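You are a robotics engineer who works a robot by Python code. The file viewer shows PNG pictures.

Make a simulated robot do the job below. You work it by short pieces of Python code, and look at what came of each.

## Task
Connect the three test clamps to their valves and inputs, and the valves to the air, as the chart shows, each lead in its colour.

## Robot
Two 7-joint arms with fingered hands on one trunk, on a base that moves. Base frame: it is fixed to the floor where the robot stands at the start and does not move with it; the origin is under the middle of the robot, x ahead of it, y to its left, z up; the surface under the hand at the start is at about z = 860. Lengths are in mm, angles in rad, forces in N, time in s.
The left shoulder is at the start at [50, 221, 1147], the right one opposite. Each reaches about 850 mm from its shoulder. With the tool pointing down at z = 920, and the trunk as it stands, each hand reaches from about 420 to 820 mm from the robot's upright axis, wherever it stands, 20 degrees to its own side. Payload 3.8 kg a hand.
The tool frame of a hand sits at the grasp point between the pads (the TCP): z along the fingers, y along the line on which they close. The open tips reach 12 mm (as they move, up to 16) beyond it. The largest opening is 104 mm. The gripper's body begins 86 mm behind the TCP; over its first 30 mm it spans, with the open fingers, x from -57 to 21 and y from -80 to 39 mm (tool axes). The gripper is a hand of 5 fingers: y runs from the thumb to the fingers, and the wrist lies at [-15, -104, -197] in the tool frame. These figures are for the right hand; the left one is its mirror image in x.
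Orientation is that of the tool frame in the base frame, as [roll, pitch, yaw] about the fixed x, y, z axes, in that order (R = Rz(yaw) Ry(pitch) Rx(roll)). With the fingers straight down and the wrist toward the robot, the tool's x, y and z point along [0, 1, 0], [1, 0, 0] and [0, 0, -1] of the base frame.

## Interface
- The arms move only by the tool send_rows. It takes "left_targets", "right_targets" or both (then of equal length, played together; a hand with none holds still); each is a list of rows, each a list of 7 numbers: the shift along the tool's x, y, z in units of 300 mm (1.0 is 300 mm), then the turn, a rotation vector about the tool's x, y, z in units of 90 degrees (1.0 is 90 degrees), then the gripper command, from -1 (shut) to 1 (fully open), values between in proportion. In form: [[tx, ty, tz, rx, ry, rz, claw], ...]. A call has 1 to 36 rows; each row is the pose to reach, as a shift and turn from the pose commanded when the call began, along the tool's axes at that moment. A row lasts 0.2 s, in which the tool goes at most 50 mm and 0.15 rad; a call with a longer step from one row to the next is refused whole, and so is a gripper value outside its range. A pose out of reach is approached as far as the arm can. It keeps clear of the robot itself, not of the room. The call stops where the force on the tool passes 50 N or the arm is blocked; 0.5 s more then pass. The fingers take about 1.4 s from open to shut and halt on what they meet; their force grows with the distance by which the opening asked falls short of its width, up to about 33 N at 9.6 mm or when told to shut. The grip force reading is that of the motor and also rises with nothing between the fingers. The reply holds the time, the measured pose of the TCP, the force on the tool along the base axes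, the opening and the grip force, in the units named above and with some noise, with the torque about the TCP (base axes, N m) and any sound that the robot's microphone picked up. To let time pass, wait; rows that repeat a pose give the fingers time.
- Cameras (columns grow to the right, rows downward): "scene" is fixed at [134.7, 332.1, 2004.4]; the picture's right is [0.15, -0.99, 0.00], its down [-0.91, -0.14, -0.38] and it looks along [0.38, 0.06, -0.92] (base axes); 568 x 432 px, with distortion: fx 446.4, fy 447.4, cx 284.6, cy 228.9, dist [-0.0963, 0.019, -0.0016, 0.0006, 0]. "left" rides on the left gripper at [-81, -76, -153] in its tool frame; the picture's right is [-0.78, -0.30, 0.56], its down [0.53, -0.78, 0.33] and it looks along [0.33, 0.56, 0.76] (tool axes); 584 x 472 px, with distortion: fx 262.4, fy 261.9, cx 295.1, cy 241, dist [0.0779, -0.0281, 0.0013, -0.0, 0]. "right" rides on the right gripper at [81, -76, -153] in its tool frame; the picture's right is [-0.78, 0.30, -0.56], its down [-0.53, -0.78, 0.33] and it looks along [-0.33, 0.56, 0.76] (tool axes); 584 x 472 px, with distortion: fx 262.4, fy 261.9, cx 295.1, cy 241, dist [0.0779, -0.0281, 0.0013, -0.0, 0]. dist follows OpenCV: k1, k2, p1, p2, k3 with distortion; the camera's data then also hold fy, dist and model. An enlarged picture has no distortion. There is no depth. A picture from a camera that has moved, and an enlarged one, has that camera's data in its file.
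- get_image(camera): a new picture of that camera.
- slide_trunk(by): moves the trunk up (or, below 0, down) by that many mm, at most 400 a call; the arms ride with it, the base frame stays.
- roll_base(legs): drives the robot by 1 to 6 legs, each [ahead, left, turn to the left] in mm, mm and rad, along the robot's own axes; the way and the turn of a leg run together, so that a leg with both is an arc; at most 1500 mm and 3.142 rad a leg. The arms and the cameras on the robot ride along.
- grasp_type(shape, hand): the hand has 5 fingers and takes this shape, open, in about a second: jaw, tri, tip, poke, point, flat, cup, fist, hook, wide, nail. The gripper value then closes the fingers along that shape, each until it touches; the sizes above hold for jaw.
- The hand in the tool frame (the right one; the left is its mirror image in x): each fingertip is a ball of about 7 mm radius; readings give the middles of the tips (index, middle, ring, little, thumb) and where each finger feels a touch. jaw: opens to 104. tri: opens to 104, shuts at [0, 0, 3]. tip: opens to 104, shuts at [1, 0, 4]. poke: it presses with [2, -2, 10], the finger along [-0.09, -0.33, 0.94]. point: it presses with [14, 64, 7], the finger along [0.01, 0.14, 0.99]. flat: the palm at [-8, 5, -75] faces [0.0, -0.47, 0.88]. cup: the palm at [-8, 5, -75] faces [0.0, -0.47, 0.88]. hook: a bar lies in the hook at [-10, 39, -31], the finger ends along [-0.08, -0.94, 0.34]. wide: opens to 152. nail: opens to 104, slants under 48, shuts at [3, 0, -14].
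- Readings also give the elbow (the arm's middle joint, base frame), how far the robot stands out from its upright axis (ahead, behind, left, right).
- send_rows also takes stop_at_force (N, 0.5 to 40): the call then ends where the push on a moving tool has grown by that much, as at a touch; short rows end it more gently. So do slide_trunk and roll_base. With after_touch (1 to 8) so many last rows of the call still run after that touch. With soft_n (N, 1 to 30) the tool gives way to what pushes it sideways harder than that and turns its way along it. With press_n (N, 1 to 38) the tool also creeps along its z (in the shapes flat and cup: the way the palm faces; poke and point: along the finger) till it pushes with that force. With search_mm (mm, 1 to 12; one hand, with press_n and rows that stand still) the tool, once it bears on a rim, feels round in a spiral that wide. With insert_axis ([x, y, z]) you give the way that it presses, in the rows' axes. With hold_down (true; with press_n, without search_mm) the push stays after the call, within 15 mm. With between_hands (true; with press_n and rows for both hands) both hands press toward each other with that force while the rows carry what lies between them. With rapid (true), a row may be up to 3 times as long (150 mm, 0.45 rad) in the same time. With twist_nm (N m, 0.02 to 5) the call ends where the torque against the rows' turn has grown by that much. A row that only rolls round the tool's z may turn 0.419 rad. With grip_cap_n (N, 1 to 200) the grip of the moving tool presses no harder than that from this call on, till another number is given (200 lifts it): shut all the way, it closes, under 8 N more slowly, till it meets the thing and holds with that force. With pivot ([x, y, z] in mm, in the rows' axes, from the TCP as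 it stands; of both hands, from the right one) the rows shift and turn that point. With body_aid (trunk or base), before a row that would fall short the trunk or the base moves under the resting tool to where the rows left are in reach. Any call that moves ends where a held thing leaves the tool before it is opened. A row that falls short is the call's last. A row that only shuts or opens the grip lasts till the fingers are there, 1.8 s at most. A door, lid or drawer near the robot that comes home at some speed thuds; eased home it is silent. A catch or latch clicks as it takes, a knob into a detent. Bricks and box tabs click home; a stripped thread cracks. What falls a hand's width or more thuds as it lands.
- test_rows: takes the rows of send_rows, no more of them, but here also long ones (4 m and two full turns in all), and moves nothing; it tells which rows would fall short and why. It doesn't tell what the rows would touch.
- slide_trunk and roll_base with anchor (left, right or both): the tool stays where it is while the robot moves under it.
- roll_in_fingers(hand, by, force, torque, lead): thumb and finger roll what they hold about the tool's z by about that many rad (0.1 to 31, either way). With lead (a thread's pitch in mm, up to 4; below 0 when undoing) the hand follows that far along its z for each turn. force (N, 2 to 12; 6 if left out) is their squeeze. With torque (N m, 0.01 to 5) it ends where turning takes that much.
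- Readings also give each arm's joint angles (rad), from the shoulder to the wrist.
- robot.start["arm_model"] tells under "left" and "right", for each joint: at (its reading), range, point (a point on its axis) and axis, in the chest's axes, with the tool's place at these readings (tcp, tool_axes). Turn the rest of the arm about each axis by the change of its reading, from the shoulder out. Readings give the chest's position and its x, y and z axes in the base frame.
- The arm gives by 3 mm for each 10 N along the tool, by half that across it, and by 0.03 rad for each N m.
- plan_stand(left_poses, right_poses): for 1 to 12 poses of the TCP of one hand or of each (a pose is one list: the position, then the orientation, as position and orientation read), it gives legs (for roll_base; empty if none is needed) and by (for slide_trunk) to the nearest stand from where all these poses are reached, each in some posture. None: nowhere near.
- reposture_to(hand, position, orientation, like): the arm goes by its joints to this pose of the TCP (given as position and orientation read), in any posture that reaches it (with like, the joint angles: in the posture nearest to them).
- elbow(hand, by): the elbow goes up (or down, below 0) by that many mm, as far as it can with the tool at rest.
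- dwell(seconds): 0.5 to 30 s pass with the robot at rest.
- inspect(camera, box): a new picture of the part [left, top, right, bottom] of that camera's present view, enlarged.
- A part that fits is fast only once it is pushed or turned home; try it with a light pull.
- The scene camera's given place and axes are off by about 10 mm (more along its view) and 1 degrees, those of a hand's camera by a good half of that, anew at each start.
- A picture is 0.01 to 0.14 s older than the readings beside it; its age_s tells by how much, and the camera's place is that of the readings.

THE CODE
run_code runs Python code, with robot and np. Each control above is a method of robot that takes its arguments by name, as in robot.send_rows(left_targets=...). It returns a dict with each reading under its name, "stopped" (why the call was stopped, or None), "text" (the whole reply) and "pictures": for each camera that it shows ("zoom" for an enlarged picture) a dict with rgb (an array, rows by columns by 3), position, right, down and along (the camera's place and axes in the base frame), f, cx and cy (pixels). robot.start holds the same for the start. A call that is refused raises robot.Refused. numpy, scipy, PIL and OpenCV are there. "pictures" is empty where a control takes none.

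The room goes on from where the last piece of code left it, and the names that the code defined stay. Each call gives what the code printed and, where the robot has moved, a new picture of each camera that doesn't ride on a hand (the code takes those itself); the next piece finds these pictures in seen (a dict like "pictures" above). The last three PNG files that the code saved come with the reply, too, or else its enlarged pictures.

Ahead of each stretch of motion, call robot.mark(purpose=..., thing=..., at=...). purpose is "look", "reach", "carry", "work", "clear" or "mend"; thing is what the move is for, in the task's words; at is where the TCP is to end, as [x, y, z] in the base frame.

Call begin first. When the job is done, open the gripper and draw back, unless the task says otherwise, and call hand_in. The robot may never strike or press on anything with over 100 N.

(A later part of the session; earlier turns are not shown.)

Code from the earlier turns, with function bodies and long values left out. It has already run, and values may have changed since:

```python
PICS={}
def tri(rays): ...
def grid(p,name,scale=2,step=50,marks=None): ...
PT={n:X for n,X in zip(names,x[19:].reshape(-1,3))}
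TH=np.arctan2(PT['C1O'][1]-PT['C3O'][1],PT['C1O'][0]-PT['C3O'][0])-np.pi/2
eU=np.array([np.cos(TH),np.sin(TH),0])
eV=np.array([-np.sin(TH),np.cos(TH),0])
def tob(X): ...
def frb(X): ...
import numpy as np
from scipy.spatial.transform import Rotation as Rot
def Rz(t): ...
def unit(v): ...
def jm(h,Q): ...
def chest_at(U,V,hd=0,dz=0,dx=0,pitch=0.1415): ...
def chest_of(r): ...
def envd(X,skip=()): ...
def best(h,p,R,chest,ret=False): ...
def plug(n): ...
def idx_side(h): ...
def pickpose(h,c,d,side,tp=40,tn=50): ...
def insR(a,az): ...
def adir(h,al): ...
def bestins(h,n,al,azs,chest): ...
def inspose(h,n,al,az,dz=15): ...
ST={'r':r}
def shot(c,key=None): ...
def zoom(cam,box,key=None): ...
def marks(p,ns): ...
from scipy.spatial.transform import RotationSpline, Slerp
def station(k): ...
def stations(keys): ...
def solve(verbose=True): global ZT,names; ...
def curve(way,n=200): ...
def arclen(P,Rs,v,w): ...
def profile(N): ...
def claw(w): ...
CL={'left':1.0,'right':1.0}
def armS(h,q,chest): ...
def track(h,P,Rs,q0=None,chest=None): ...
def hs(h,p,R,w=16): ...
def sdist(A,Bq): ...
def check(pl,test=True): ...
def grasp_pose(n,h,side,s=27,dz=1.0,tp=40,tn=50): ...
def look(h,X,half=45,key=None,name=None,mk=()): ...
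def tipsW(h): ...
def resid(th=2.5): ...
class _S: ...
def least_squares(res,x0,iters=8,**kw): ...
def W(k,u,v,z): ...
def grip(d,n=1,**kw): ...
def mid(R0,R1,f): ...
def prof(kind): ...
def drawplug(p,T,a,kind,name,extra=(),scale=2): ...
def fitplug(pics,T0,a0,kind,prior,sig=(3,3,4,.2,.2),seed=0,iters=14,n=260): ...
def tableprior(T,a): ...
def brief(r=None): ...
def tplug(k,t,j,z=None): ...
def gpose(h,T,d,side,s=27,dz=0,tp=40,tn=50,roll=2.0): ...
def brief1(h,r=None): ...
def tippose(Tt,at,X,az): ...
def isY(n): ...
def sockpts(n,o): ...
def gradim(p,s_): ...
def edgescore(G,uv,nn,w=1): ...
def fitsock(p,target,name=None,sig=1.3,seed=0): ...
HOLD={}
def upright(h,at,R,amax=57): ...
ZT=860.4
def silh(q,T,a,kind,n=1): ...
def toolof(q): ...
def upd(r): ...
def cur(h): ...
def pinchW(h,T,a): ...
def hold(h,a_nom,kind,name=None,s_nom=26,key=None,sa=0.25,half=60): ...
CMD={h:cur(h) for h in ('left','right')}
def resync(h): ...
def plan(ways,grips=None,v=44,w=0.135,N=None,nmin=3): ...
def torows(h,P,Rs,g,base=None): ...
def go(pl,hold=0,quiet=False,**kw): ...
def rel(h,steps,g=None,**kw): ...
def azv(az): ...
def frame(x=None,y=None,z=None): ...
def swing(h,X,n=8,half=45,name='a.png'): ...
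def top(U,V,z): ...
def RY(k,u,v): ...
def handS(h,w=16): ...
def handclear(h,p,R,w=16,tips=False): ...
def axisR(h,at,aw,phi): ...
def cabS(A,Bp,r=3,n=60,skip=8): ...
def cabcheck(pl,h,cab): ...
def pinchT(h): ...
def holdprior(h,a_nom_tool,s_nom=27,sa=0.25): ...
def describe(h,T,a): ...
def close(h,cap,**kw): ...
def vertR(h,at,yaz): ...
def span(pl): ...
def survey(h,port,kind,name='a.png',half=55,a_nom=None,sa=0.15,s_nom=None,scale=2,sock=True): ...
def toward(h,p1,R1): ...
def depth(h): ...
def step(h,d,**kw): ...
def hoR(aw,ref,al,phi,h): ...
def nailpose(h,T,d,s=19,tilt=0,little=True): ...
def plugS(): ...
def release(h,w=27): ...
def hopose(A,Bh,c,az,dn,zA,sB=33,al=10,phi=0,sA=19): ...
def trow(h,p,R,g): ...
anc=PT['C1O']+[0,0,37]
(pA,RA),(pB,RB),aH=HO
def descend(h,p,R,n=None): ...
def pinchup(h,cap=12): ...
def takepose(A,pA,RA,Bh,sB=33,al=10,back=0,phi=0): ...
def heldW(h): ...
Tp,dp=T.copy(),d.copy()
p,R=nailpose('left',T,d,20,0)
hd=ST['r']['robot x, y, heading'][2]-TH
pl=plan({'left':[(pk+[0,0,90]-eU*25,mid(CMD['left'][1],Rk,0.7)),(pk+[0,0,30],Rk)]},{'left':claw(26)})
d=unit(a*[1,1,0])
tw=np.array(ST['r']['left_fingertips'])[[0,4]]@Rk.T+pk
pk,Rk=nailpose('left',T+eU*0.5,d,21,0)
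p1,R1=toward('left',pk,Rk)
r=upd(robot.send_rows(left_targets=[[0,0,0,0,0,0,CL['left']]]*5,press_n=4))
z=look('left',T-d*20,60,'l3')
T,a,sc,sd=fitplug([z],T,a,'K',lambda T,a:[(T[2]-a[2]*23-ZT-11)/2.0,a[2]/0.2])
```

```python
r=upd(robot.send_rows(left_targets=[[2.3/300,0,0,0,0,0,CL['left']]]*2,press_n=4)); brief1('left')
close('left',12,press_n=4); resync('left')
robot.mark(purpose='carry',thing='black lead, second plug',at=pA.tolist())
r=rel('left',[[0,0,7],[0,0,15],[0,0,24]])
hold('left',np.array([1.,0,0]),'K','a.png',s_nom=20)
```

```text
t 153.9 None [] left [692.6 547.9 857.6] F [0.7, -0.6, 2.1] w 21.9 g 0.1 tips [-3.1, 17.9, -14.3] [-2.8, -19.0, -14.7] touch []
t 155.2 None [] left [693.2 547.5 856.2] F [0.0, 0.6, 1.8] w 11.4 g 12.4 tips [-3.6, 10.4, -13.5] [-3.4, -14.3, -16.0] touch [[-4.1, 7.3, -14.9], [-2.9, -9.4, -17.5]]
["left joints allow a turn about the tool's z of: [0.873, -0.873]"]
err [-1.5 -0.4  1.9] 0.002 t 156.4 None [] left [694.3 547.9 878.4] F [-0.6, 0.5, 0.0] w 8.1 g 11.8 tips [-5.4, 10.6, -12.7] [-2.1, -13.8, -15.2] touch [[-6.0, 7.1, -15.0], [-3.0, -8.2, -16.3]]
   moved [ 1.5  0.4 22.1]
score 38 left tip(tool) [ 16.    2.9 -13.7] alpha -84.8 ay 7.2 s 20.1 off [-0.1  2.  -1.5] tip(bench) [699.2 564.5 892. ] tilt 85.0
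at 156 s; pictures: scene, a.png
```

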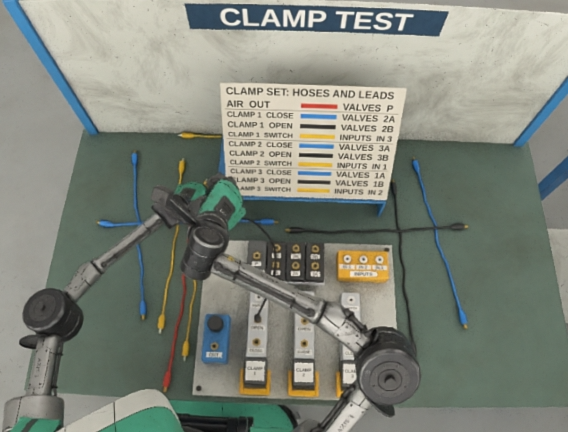

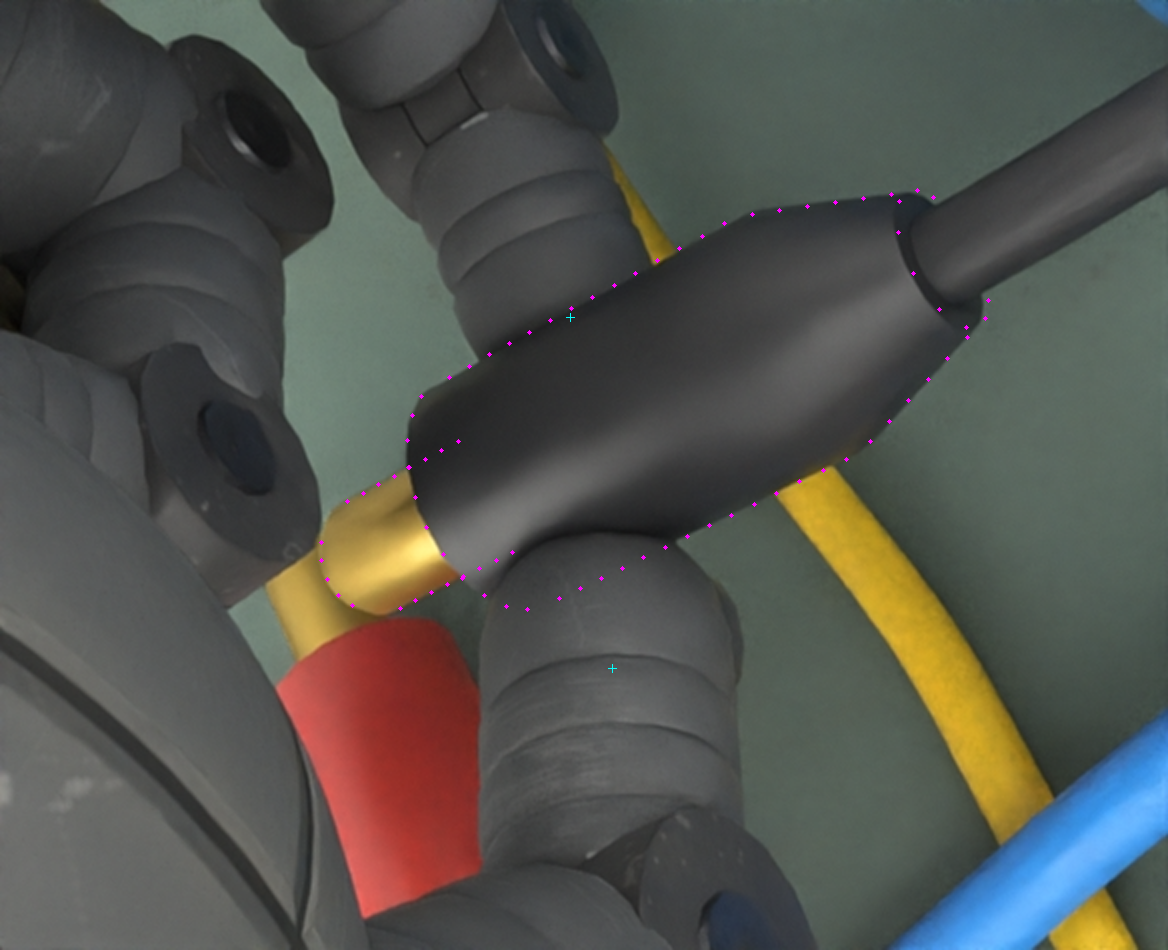

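```python
ch=chest_of(ST['r'])
(pA,RA),(pB,RB),aH=hopose('left','right',[620,550,1130],50,35,-1)
pS,RS=takepose('left',pA,RA,'right',back=55); print(tob(pS),best('left',pA,RA,ch),best('right',pS,RS,ch),np.linalg.norm(frb([620,550,1130])-aH*31-anc))
def late(pl,h,k):
    P_,R_,g_=pl[h]; n=len(P_); f=np.clip((np.arange(n)+1-k)/(n-k),0,1); f=f*f*(3-2*f)
    u=np.r_[0,profile(n)[0]]; idx=np.interp(f,u,np.arange(n+1)); PP=np.r_[CMD[h][0][None],P_]; RR=Rot.concatenate([Rot.from_matrix([CMD[h][1]]),R_])
    pl[h]=(np.stack([np.interp(idx,np.arange(n+1),PP[:,i]) for i in range(3)],1),Slerp(np.arange(n+1),RR)(idx),g_)
pl=plan({'left':[(CMD['left'][0]+[0,0,90]+eV*20-eU*25,mid(CMD['left'][1],RA,0.3)),(pA,RA)],'right':[(pS,RS)]},{'right':claw(32)},v=34,w=0.11)
late(pl,'right',9); check(pl)
Q,info=track('left',*pl['left'][:2]); print(Q.round(2)[:, 4:].tolist())
```

```text
[ 573.9  506.  1164.6] 0.7128171936105729 0.5116743255650911 329.6844228901395
left N 17 clear 0 (31.5, 'riser', [-7.0, 32.0, -60.0]) track (0.77, 0.41, 60) [0.95, 0.58, -1.0, 1.8, -1.15, -0.72, 2.59]
right N 17 clear 0 (99.0, 'table', [8.5, 23.0, 3.0]) track (0.06, 0.46, 108) [2.17, 0.65, -1.69, 2.0, 0.89, -1.33, 2.55]
arm-arm 16 57
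every row is in reach
left fingertips at the last pose, as now bent (base frame): [[554.0, 623.0, 1140.0], [517.0, 651.0, 1120.0], [518.0, 664.0, 1109.0], [519.0, 675.0, 1101.0], [546.0, 614.0, 1118.0]]
right fingertips at the last pose, as now bent (base frame): [[534.0, 563.0, 1171.0], [527.0, 554.0, 1157.0], [466.0, 528.0, 1180.0], [459.0, 520.0, 1175.0], [490.0, 589.0, 1163.0]]
[[0.97, -0.99, 0.73], [0.89, -0.98, 0.8], [0.8, -0.95, 0.87], [0.73, -0.89, 0.98], [0.64, -0.84, 1.09], [0.54, -0.78, 1.21], [0.41, -0.74, 1.34], [0.27, -0.7, 1.5], [0.1, -0.67, 1.66], [-0.08, -0.65, 1.85], [-0.26, -0.65, 1.97], [-0.44, -0.65, 2.1], [-0.63, -0.66, 2.23], [-0.82, -0.67, 2.36], [-1.0, -0.7, 2.49], [-1.11, -0.7, 2.56], [-1.15, -0.72, 2.59]]
at 156 s; pictures: scene
```

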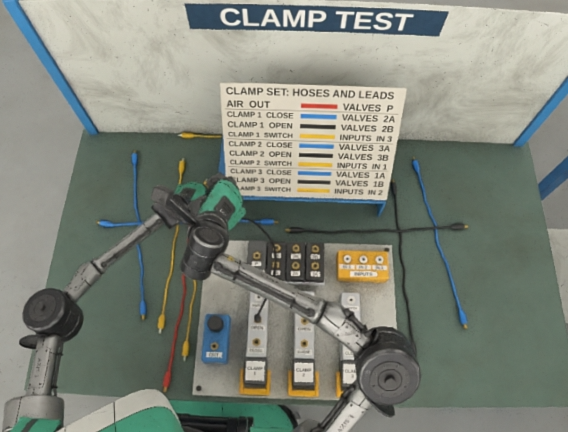

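```python
r=go(pl)
hold('left',HOLD['left'][1],'K','a.png',s_nom=20)
T,a=heldW('left'); z=look('right',T-a*45,70,'r3'); drawplug(z,T,a,'K','b.png',list(tipsW('right')[[0,1,4]]))
grid(shot('left'),'c.png')
```

```text
["left joints allow a turn about the tool's z of: [3.316, -2.967]", "right joints allow a turn about the tool's z of: [0.873, -6.283]"]
err [-1.1 -1.3  2.5] 0.007 t 161.0 None [] left [ 634.   542.6 1127. ] F [0.4, 0.4, -0.9] w 8.2 g 12.6 tips [-5.7, 10.9, -12.7] [-2.1, -13.8, -15.2] touch [[-4.7, 6.8, -14.2], [-3.0, -7.3, -16.1]]
err [-1.   2.5 -1.8] 0.007 t 161.0 None [] right [ 575.4  503.  1165. ] F [-0.4, 0.0, 0.4] w 31.7 g 0.1 tips [9.1, 23.5, 3.9] [-0.5, -24.5, 3.2] touch []
score 45 left tip(tool) [ 16.6   4.5 -14.6] alpha -89.8 ay 10.2 s 21.3 off [-0.4  2.2 -0.7] tip(bench) [ 632.7  564.9 1120.3] tilt 65.3
at 161 s; pictures: scene, a.png, b.png, c.png
```

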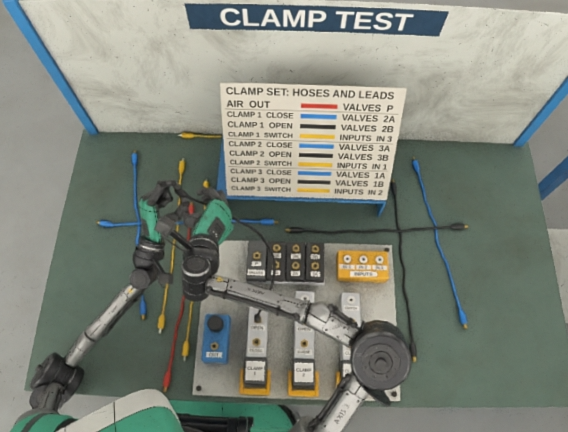

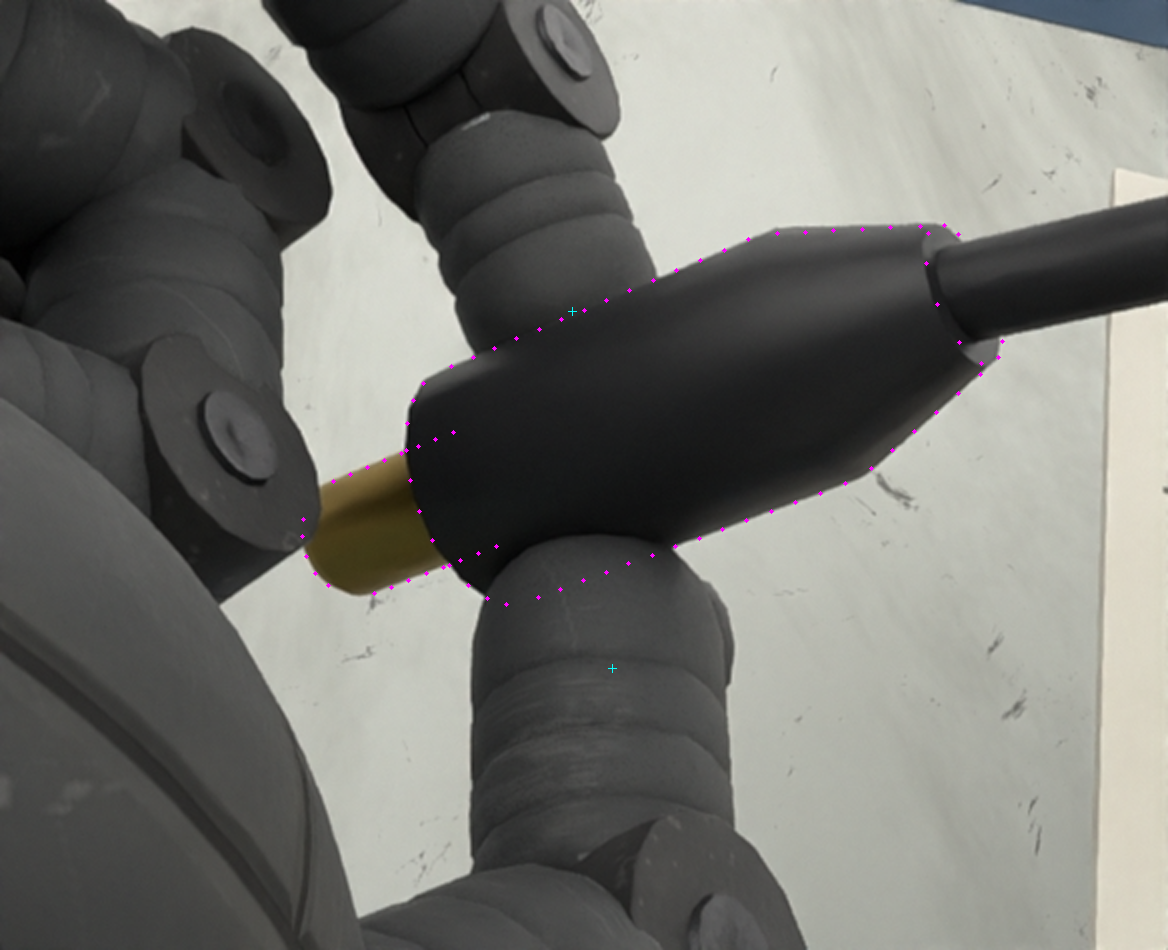

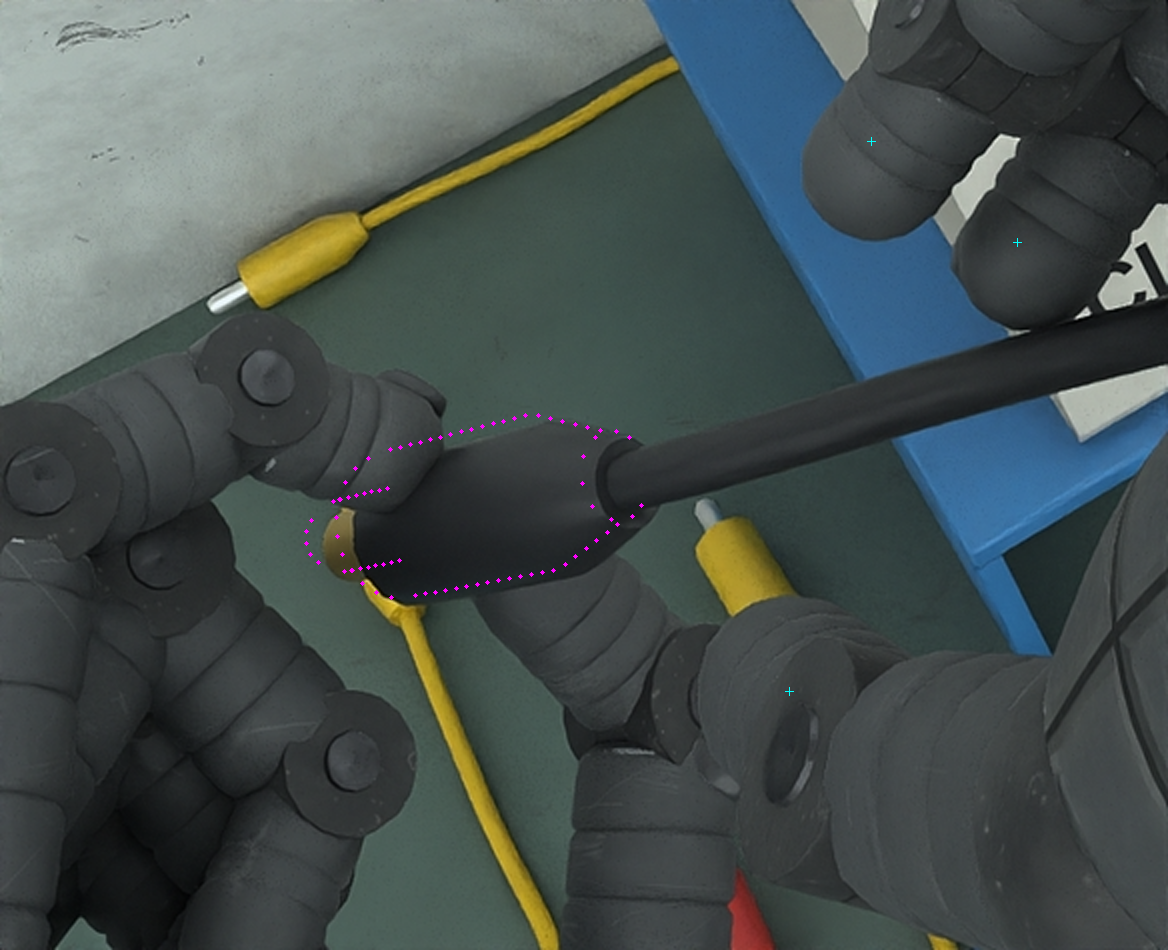

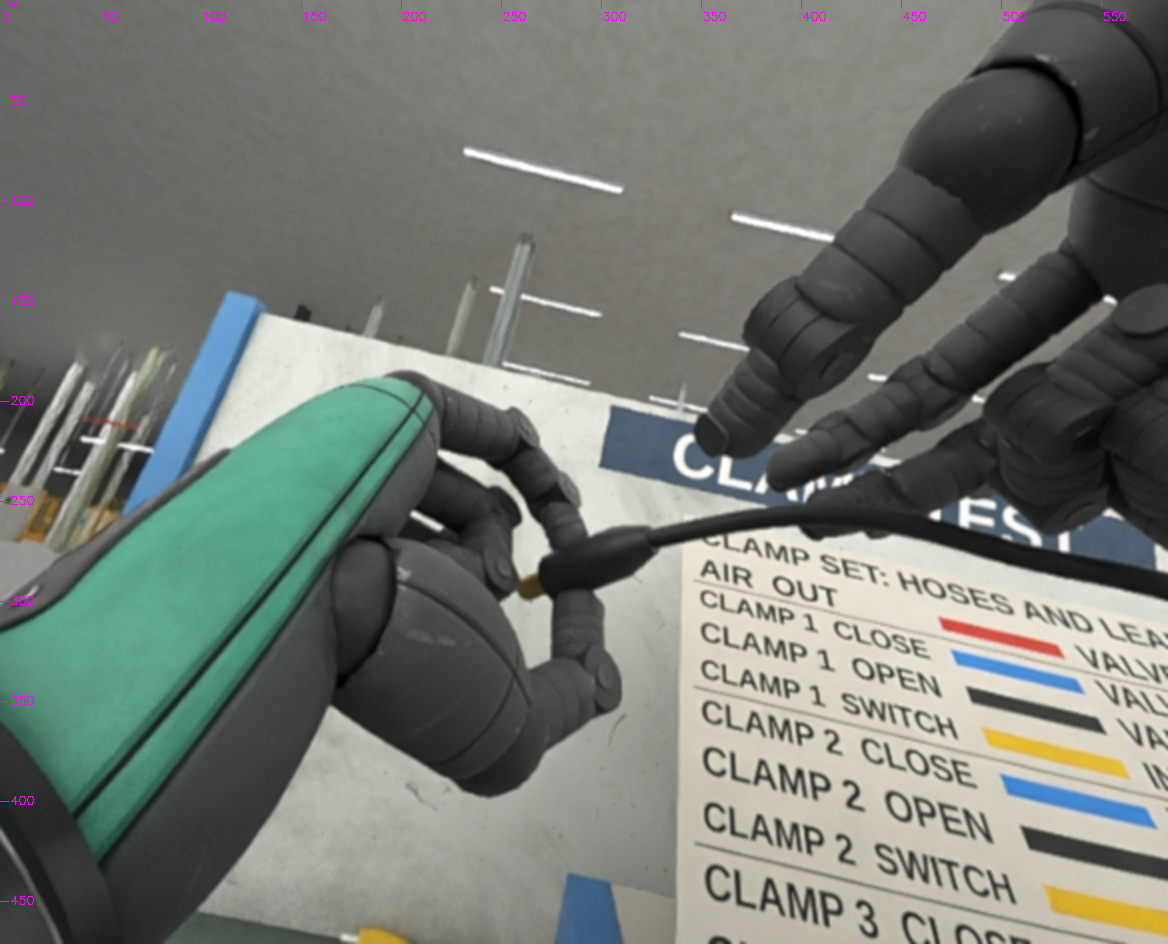

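```python
zl=look('left',T-a*25,60,'l4'); pL=shot('left','l5'); pR=shot('right','r5'); grid(pR,'a.png')
T2,a2,sc,sd=fitplug([zl,PICS['r3']],T,a,'K',lambda T_,a_:list((T_-T)/3),sig=(2,2,2,.1,.1)); print(tob(T2),tob(a2*100),sc,tob(T2-T)); 
drawplug(PICS['r3'],T2,a2,'K','b.png')
def cabtri(k1,pts1,k2,pts2):
    """points of curve 1 matched along epipolar lines on polyline 2 (2x pixel coords)"""
    P2=np.array(pts2,float); t=np.linspace(0,len(P2)-1,300); D=np.stack([np.interp(t,np.arange(len(P2)),P2[:,i]) for i in (0,1)],1); R2=[RY(k2,*x) for x in D]; out=[]
    for x in pts1:
        r1=RY(k1,*x); c=[tri([r1,r2]) for r2 in R2]; i=int(np.argmin([e[1][0] for e in c])); out.append(np.r_[c[i][0],c[i][1][0]])
    return np.array(out)
C=cabtri('r3',[(615,482),(700,455),(800,425),(900,397),(1000,370),(1100,347),(1160,333)],'l5',[(648,540),(700,527),(760,517),(820,515),(880,520),(940,532),(1000,550),(1080,570),(1160,585)])
pT,RT_=T2-a2*35-hoR(a2,cur('left')[1][:,2],10,0,'right')@[0,0,3.],hoR(a2,cur('left')[1][:,2],10,0,'right')
for c in C: print(RT_.T@(c[:3]-pT),c[3].round(1))
print(ST['r']['right_fingertips'])
```

```text
[ 632.1  564.4 1120.6] [ 61.2  67.9 -40.6] 64.84208632854467 [-0.6 -0.5  0.3]
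[ -1.9   0.9 -11.3] 0.0
[ -4.5   2.9 -22.1] 0.0
[ -7.8   5.3 -33.4] 0.1
[-11.4   7.9 -43.2] 0.0
[-15.5  10.7 -52.2] 0.1
[-20.2  13.7 -59.8] 0.0
[-23.1  15.6 -64.1] 0.1
[[9.1, 23.5, 3.9], [-8.6, 23.1, 4.4], [-25.2, -7.1, -56.3], [-36.2, -8.0, -62.1], [-0.5, -24.5, 3.2]]
at 161 s; pictures: a.png, b.png
```

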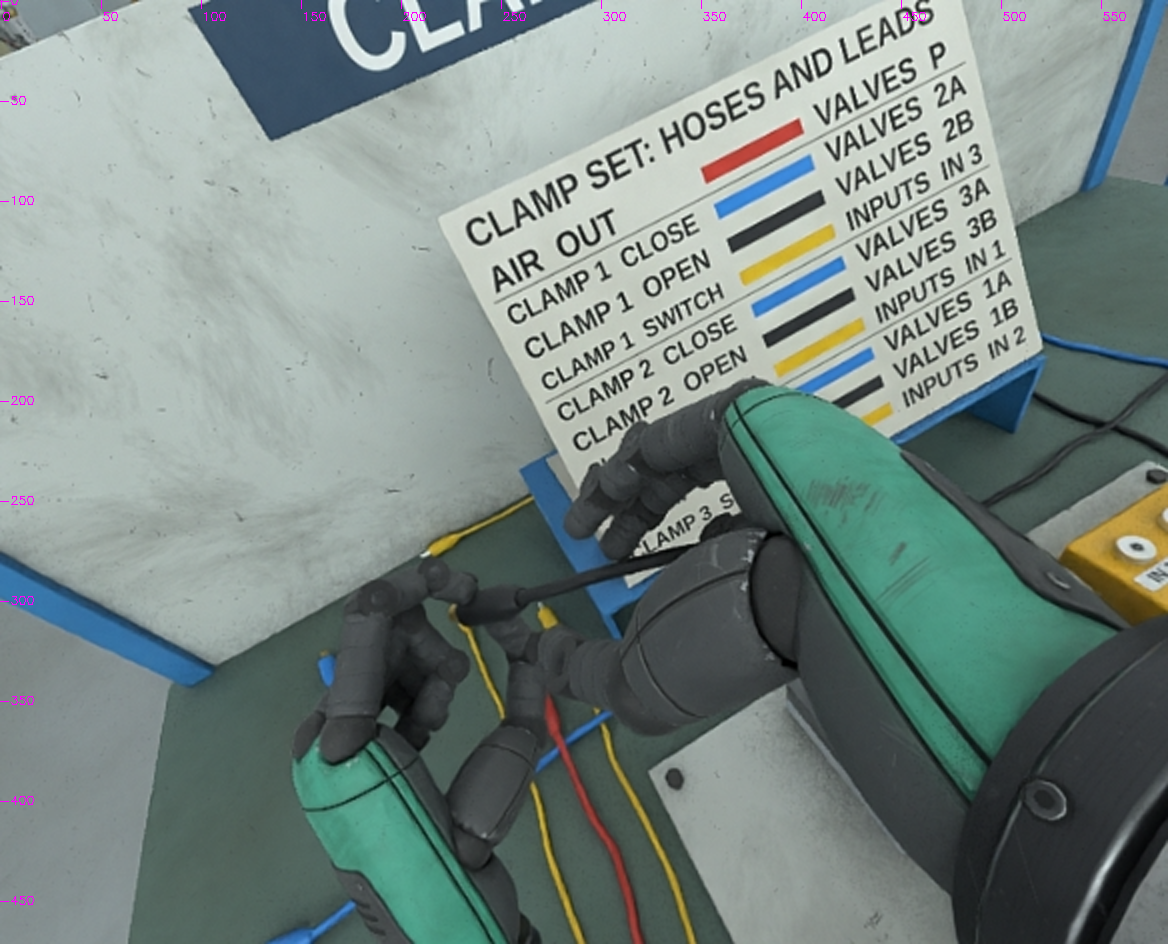

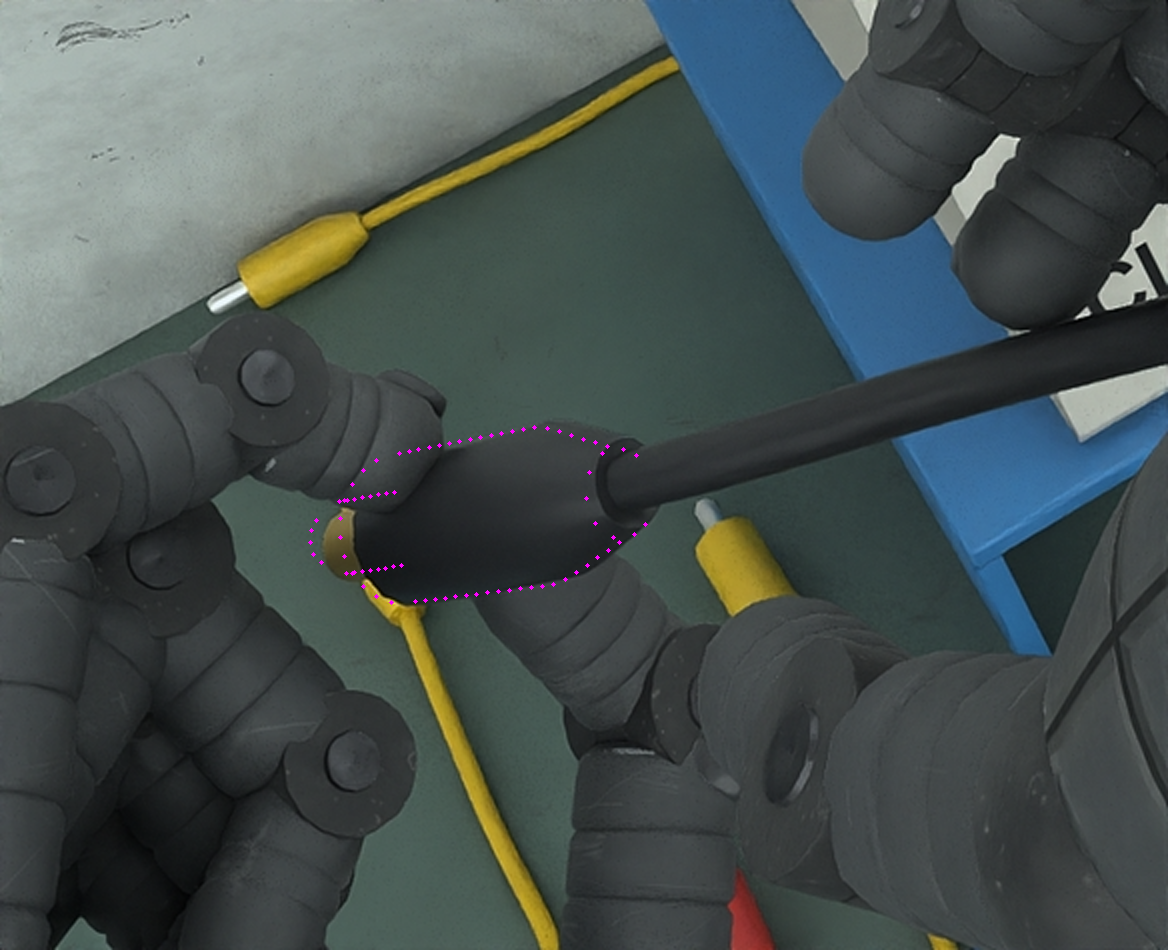

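```python
Tq,aq=T2+(cur('right')[1]@[-1.0,0.3,0]),a2
RT_=hoR(aq,cur('left')[1][:,2],8,0,'right'); pT=Tq-aq*34.5-RT_@[0,0.7,3.]
for w in (32,26,14): print(w,sdist(hs('left',*cur('left'),10),hs('right',pT,RT_,w)))
robot.mark(purpose='reach',thing='black lead, second plug (from the left hand)',at=pT.tolist())
p1,R1=toward('right',pT,RT_)
pl=plan({'right':[(p1-aq*22+R1[:,0]*4,R1),(p1,R1)]},{'right':claw(29)},v=14); check(pl)
go(pl); brief1('left')
def both(X,T0,a0,kind,half=55):
    zl=look('left',X,half,'zl'); zr=look('right',X,half,'zr'); out={}
    for h,z,nm in (('left',zl,'a.png'),('right',zr,'b.png')):
        T,a,sc,sd=fitplug([z],T0,a0,kind,lambda T_,a_:list((T_-a_*20-T0+a0*20)/2.0)+list((a_-a0)/0.15),sig=(2,2,2,.1,.1)); print('score %.0f'%sc,end=' '); describe('right',T,a); out[h]=(T,a)
        drawplug(z,T,a,kind,nm,list(tipsW('right')[[0,1,4]])+list(tipsW('left')[[0,4]]))
    return out
o=both(Tq-aq*30,Tq,aq,'K')
```

```text
32 12.041401433044989
26 9.717719476184222
14 5.433629781336993
right N 7 clear 0 (99.0, 'table', [8.5, 22.693877551020407, 3.0]) track (0.05, 0.39, 102) [1.97, 0.58, -1.64, 1.91, 0.68, -1.23, 2.61]
arm-arm 6 8
every row is in reach
right fingertips at the last pose, as now bent (base frame): [[561.0, 604.0, 1141.0], [556.0, 596.0, 1125.0], [497.0, 564.0, 1143.0], [490.0, 556.0, 1136.0], [520.0, 626.0, 1133.0]]
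["right joints allow a turn about the tool's z of: [1.396, -1.571]"]
err [ 0.2  2.1 -0.2] 0.007 t 162.6 None [] right [ 607.2  538.5 1134.4] F [-0.2, -1.4, 0.1] w 29.8 g 0.1 tips [9.0, 22.5, 3.9] [0.5, -22.9, 3.6] touch []
t 162.6 None [] left [ 634.1  543.  1127. ] F [-0.6, 1.4, -0.7] w 8.8 g 12.0 tips [-3.2, 10.7, -13.0] [-3.0, -12.3, -16.2] touch [[-3.4, 7.2, -14.0], [-3.4, -8.7, -16.3]]
score 37 right tip(tool) [ 5.5  1.8 38.3] alpha -1.0 ay -0.7 s 34.4 off [5.9 2.3 0.1] tip(bench) [ 632.7  564.4 1118.4] tilt 57.2
score 27 right tip(tool) [ 2.7 -0.6 36.5] alpha -0.8 ay -1.6 s 32.7 off [2.9 0.4 0.1] tip(bench) [ 628.9  563.7 1116.9] tilt 57.5
at 163 s; pictures: scene, a.png, b.png
```

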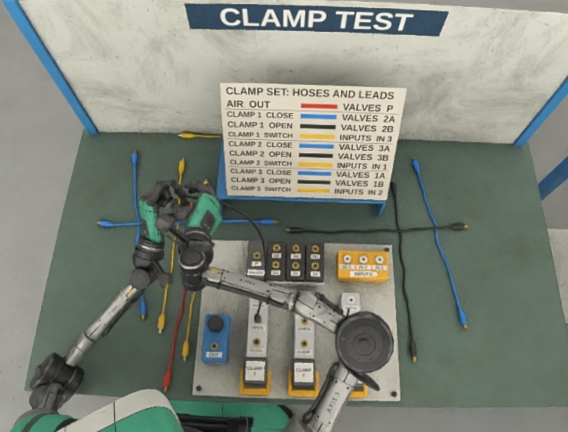

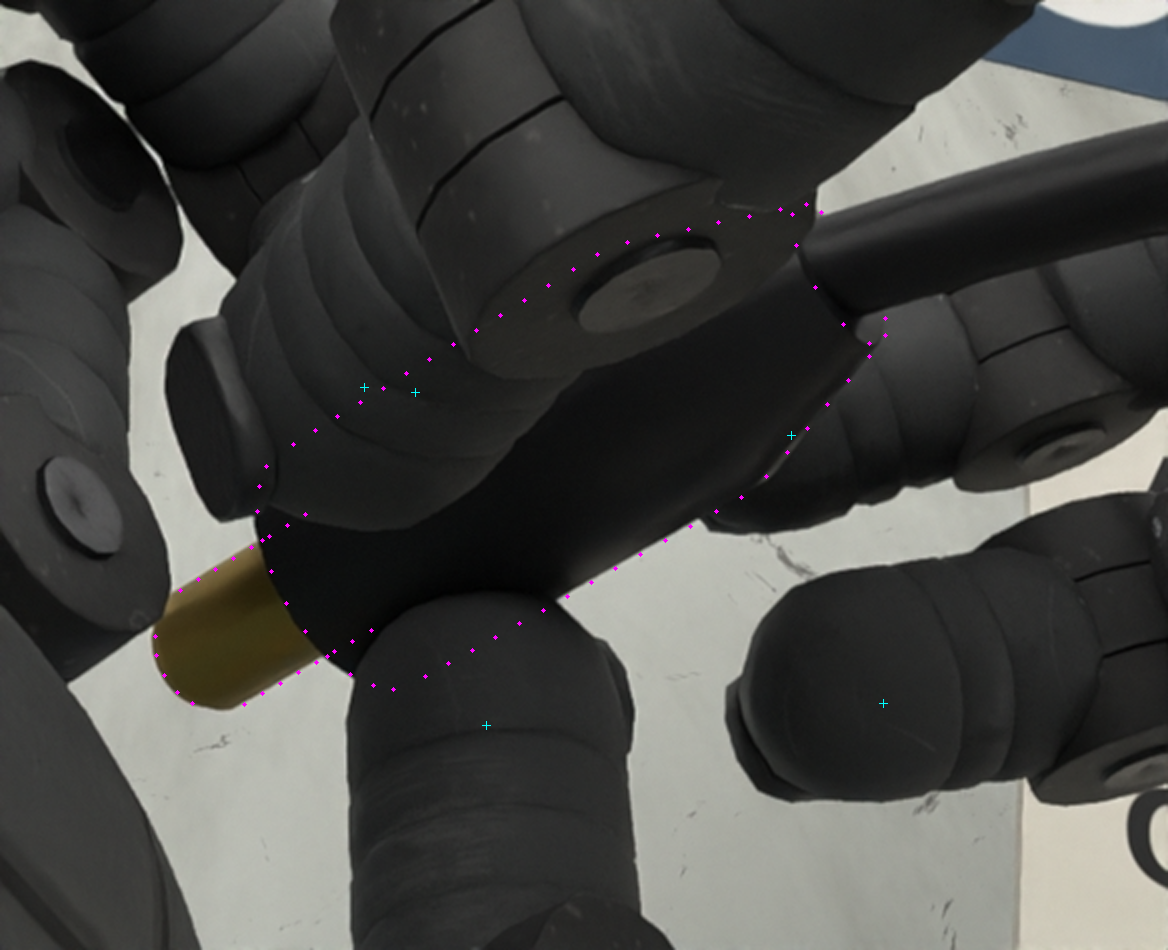

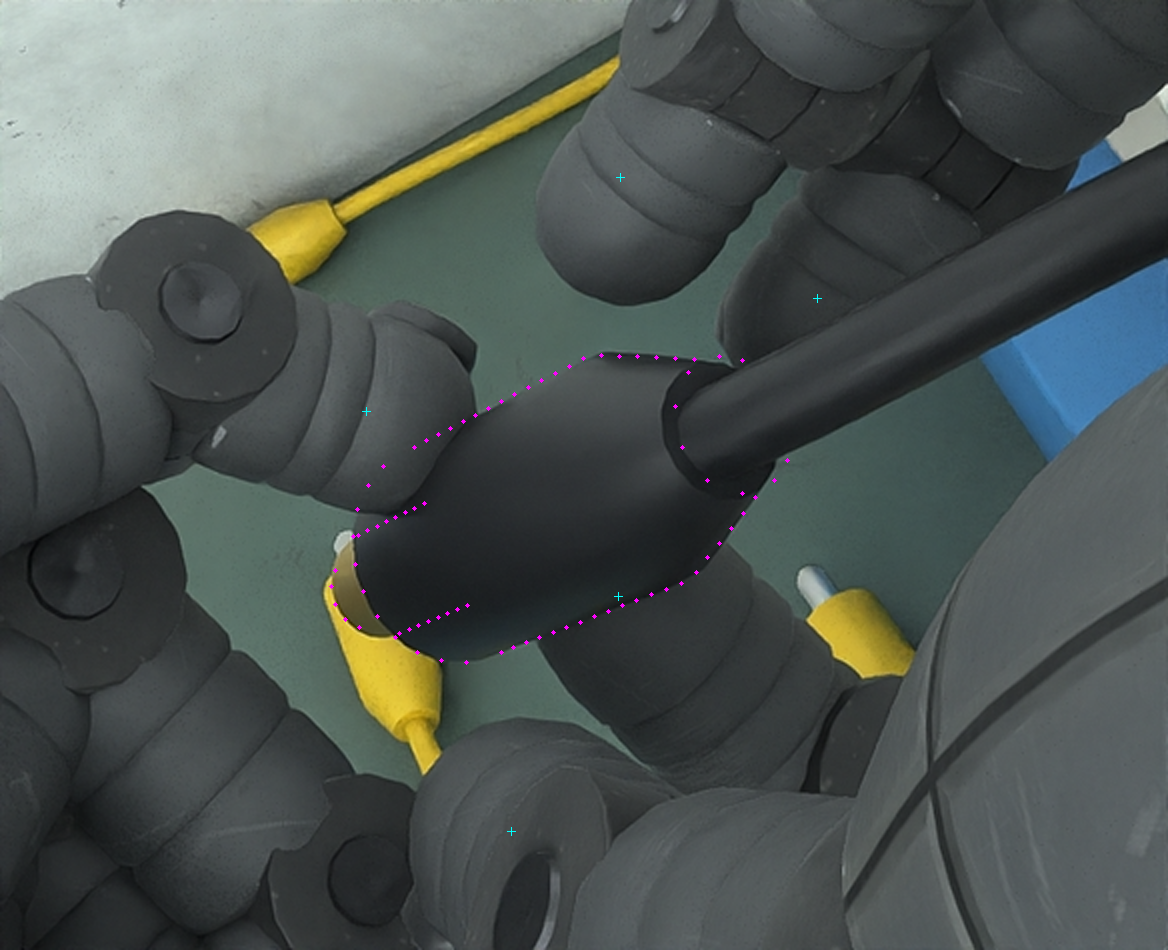

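```python
R=cur('right')[1]
rel('right',[R@[2,0.3,0],R@[3.2,0.5,0.5]])
robot.mark(purpose='carry',thing='black lead, second plug (hand-over)',at=cur('right')[0].tolist())
close('right',18); brief1('left')
o=both(Tq-aq*30,*o['right'],'K')
```

```text
["right joints allow a turn about the tool's z of: [1.396, -1.571]"]
err [ 0.7  1.3 -0.8] 0.006 t 164.9 None [] right [ 609.5  541.5 1136.5] F [0.0, -2.5, -0.6] w 29.4 g 0.0 tips [9.0, 22.5, 3.9] [0.5, -22.9, 3.6] touch []
   moved [1.2 2.1 3.1]
t 166.2 None [] right [ 609.5  541.3 1136.4] F [-0.1, -2.3, -0.5] w 5.7 g 18.0 tips [8.8, 8.8, 4.0] [-0.3, -11.5, 3.0] touch [[6.1, 6.0, 6.2], [-5.7, 6.6, 3.5], [-0.5, -7.4, 1.7]]
t 166.2 None [] left [ 633.8  542.8 1127. ] F [0.3, 1.6, -0.1] w 8.4 g 11.1 tips [-3.2, 10.7, -13.0] [-1.2, -13.3, -15.8] touch [[-4.0, 6.5, -14.1], [-1.8, -8.2, -16.6]]
score 38 right tip(tool) [ 1.5 -0.2 36.9] alpha 2.0 ay -1.2 s 33.3 off [0.6 1.3 0. ] tip(bench) [ 630.2  565.2 1118.6] tilt 60.2
score 23 right tip(tool) [-0.4 -0.4 36.7] alpha 2.9 ay -1.4 s 33.0 off [-1.8  1.2  0.1] tip(bench) [ 629.3  564.4 1117.1] tilt 61.1
at 166 s; pictures: scene, a.png, b.png
```

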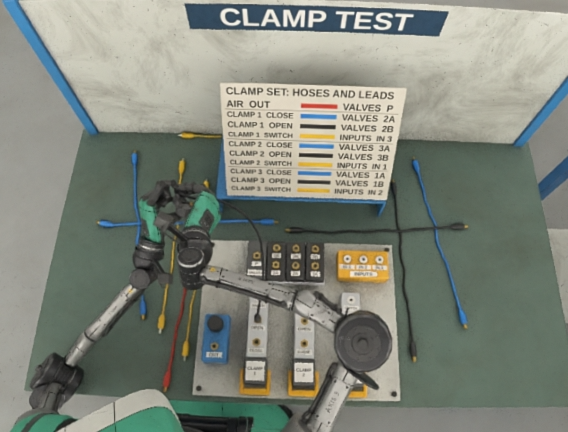

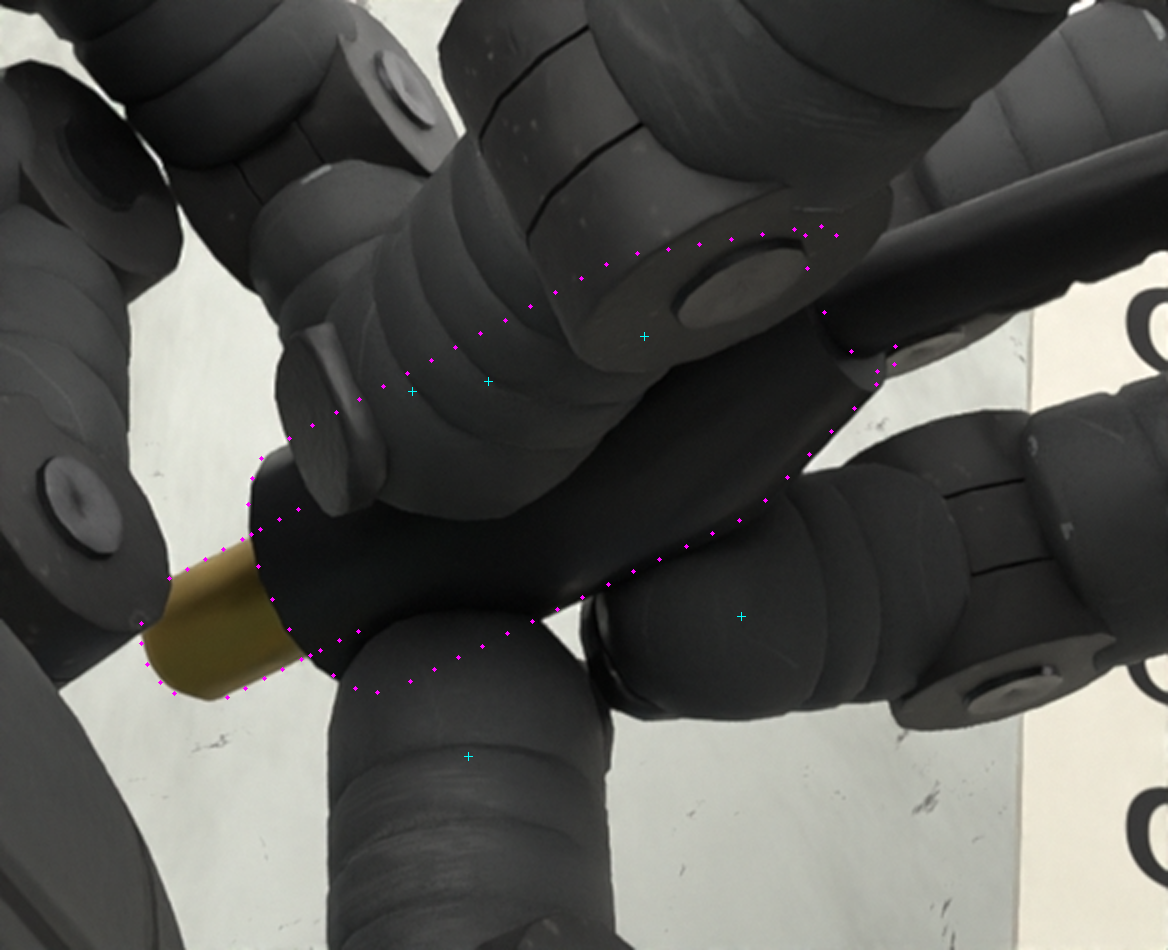

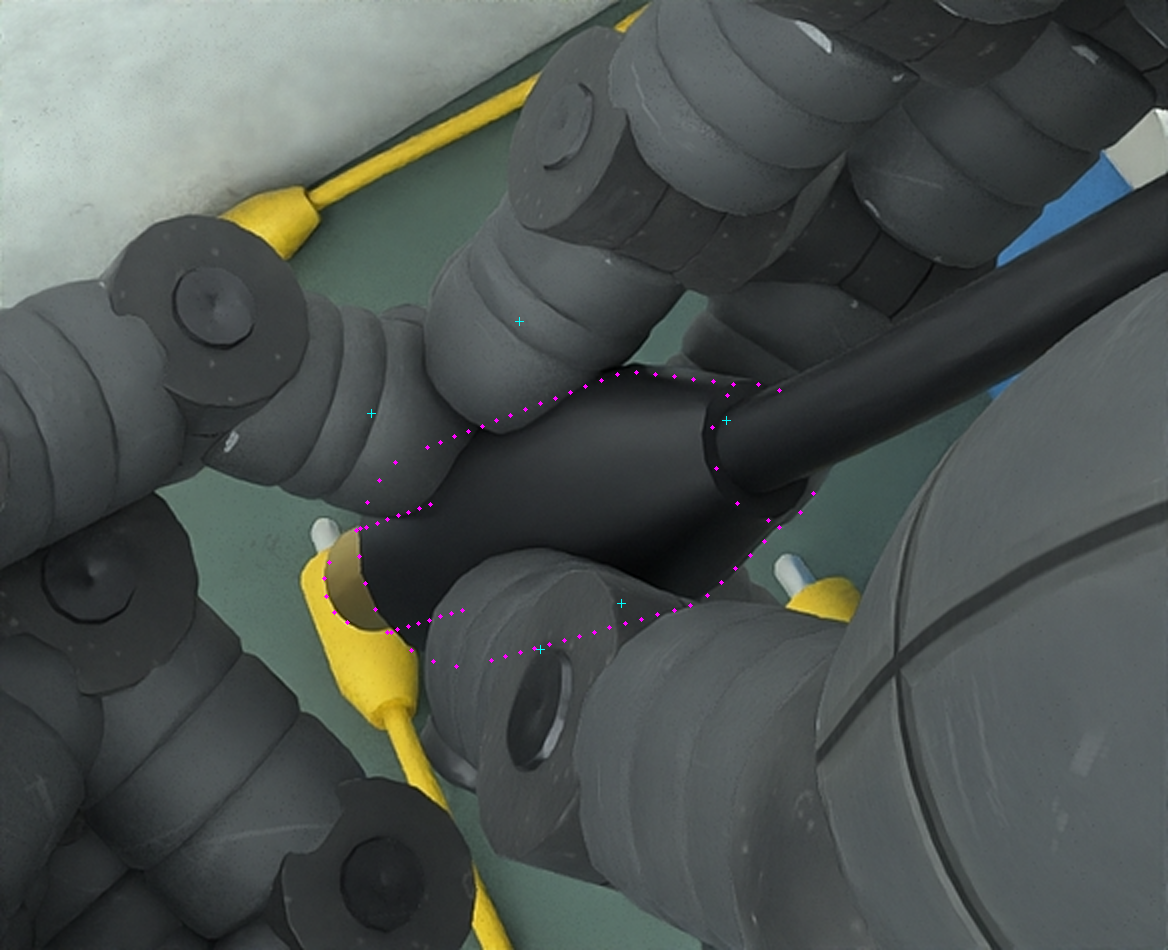

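```python
release('left',30)
HOLD['right']=describe('right',*o['left']); Tt,at=HOLD['right']
resync('right'); resync('left')
for yaz in (-80,-60,-40,-20,0):
    R=vertR('right',at,yaz); p=PT['2B']+[0,0,16]-R@Tt; print(yaz,round(best('right',p,R,ch),2))
Ri=vertR('right',at,-45); pi_=PT['2B']+[0,0,16]-Ri@Tt
p0,R0=CMD['right']; aq=R0@at
pl=plan({'right':[(p0-aq*35,R0),(frb([575,380,1100]),mid(R0,Ri,0.55)),(pi_+[0,0,45],Ri),(pi_,Ri)]},v=34,w=0.11); check(pl)
```

```text
t 167.8 None [] left [ 633.9  542.5 1127.1] F [-0.5, -0.7, 0.1] w 31.9 g 0.1 tips [-1.4, 23.2, -13.8] [-2.1, -23.5, -16.0] touch []
right tip(tool) [ 1.6  0.  36.4] alpha 2.0 ay -1.2 s 32.4 off [0.2 1.4 0. ] tip(bench) [ 630.2  565.2 1118.6] tilt 60.2
-80 0.33
-60 0.39
-40 0.54
-20 0.64
0 0.63
right N 15 clear 14 (49.1, 'valves', [0.0, -15.0, 3.0]) track (0.23, 0.34, 108) [2.1, 0.78, -1.99, 1.77, 1.16, -1.53, 1.75]
arm-arm 0 14
every row is in reach
right fingertips at the last pose, as now bent (base frame): [[541.0, 355.0, 974.0], [531.0, 341.0, 974.0], [509.0, 339.0, 1045.0], [501.0, 331.0, 1050.0], [519.0, 360.0, 975.0]]
at 168 s; pictures: scene
```

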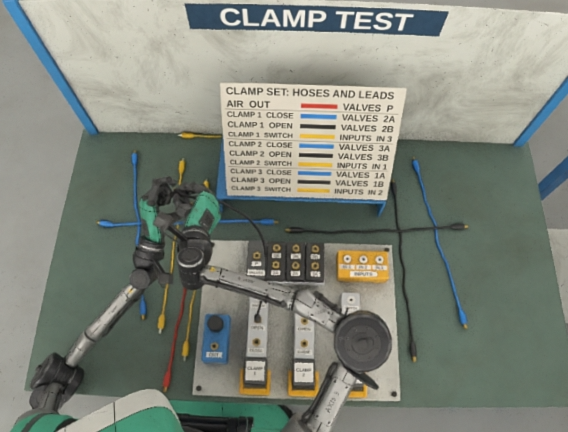

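```python
robot.mark(purpose='carry',thing='black lead, second plug to VALVES 2B',at=pi_.tolist())
r=go(pl)
T,a,X=survey('right','2B','K')
grid(shot('right'),'b.png')
```

```text
["right joints allow a turn about the tool's z of: [1.92, -3.316]"]
err [ 2.2 -0.5  1.4] 0.009 t 171.3 None [] right [565.  286.6 978.5] F [0.0, 0.4, -1.0] w 4.5 g 18.4 tips [9.9, 9.8, 4.0] [-0.2, -11.5, 3.6] touch [[6.2, 5.5, 4.6], [-6.0, 6.9, 4.0], [1.5, -5.7, 3.2]]
score 28 right tip(tool) [ 0.  -1.  35.8] alpha 2.0 ay -3.3 s 31.7 off [-1.6  1.4  0.1] tip(bench) [564.3 285.9 941.2] tilt 2.6
  socket shift [-0.4 -0.8 -1.1]  tip-hole (bench) [-3.7  1.3 16.4]  depth -1.3 lateral -3.7  axis [-0.03, 0.03, -1.0]
at 171 s; pictures: scene, a.png, b.png
```

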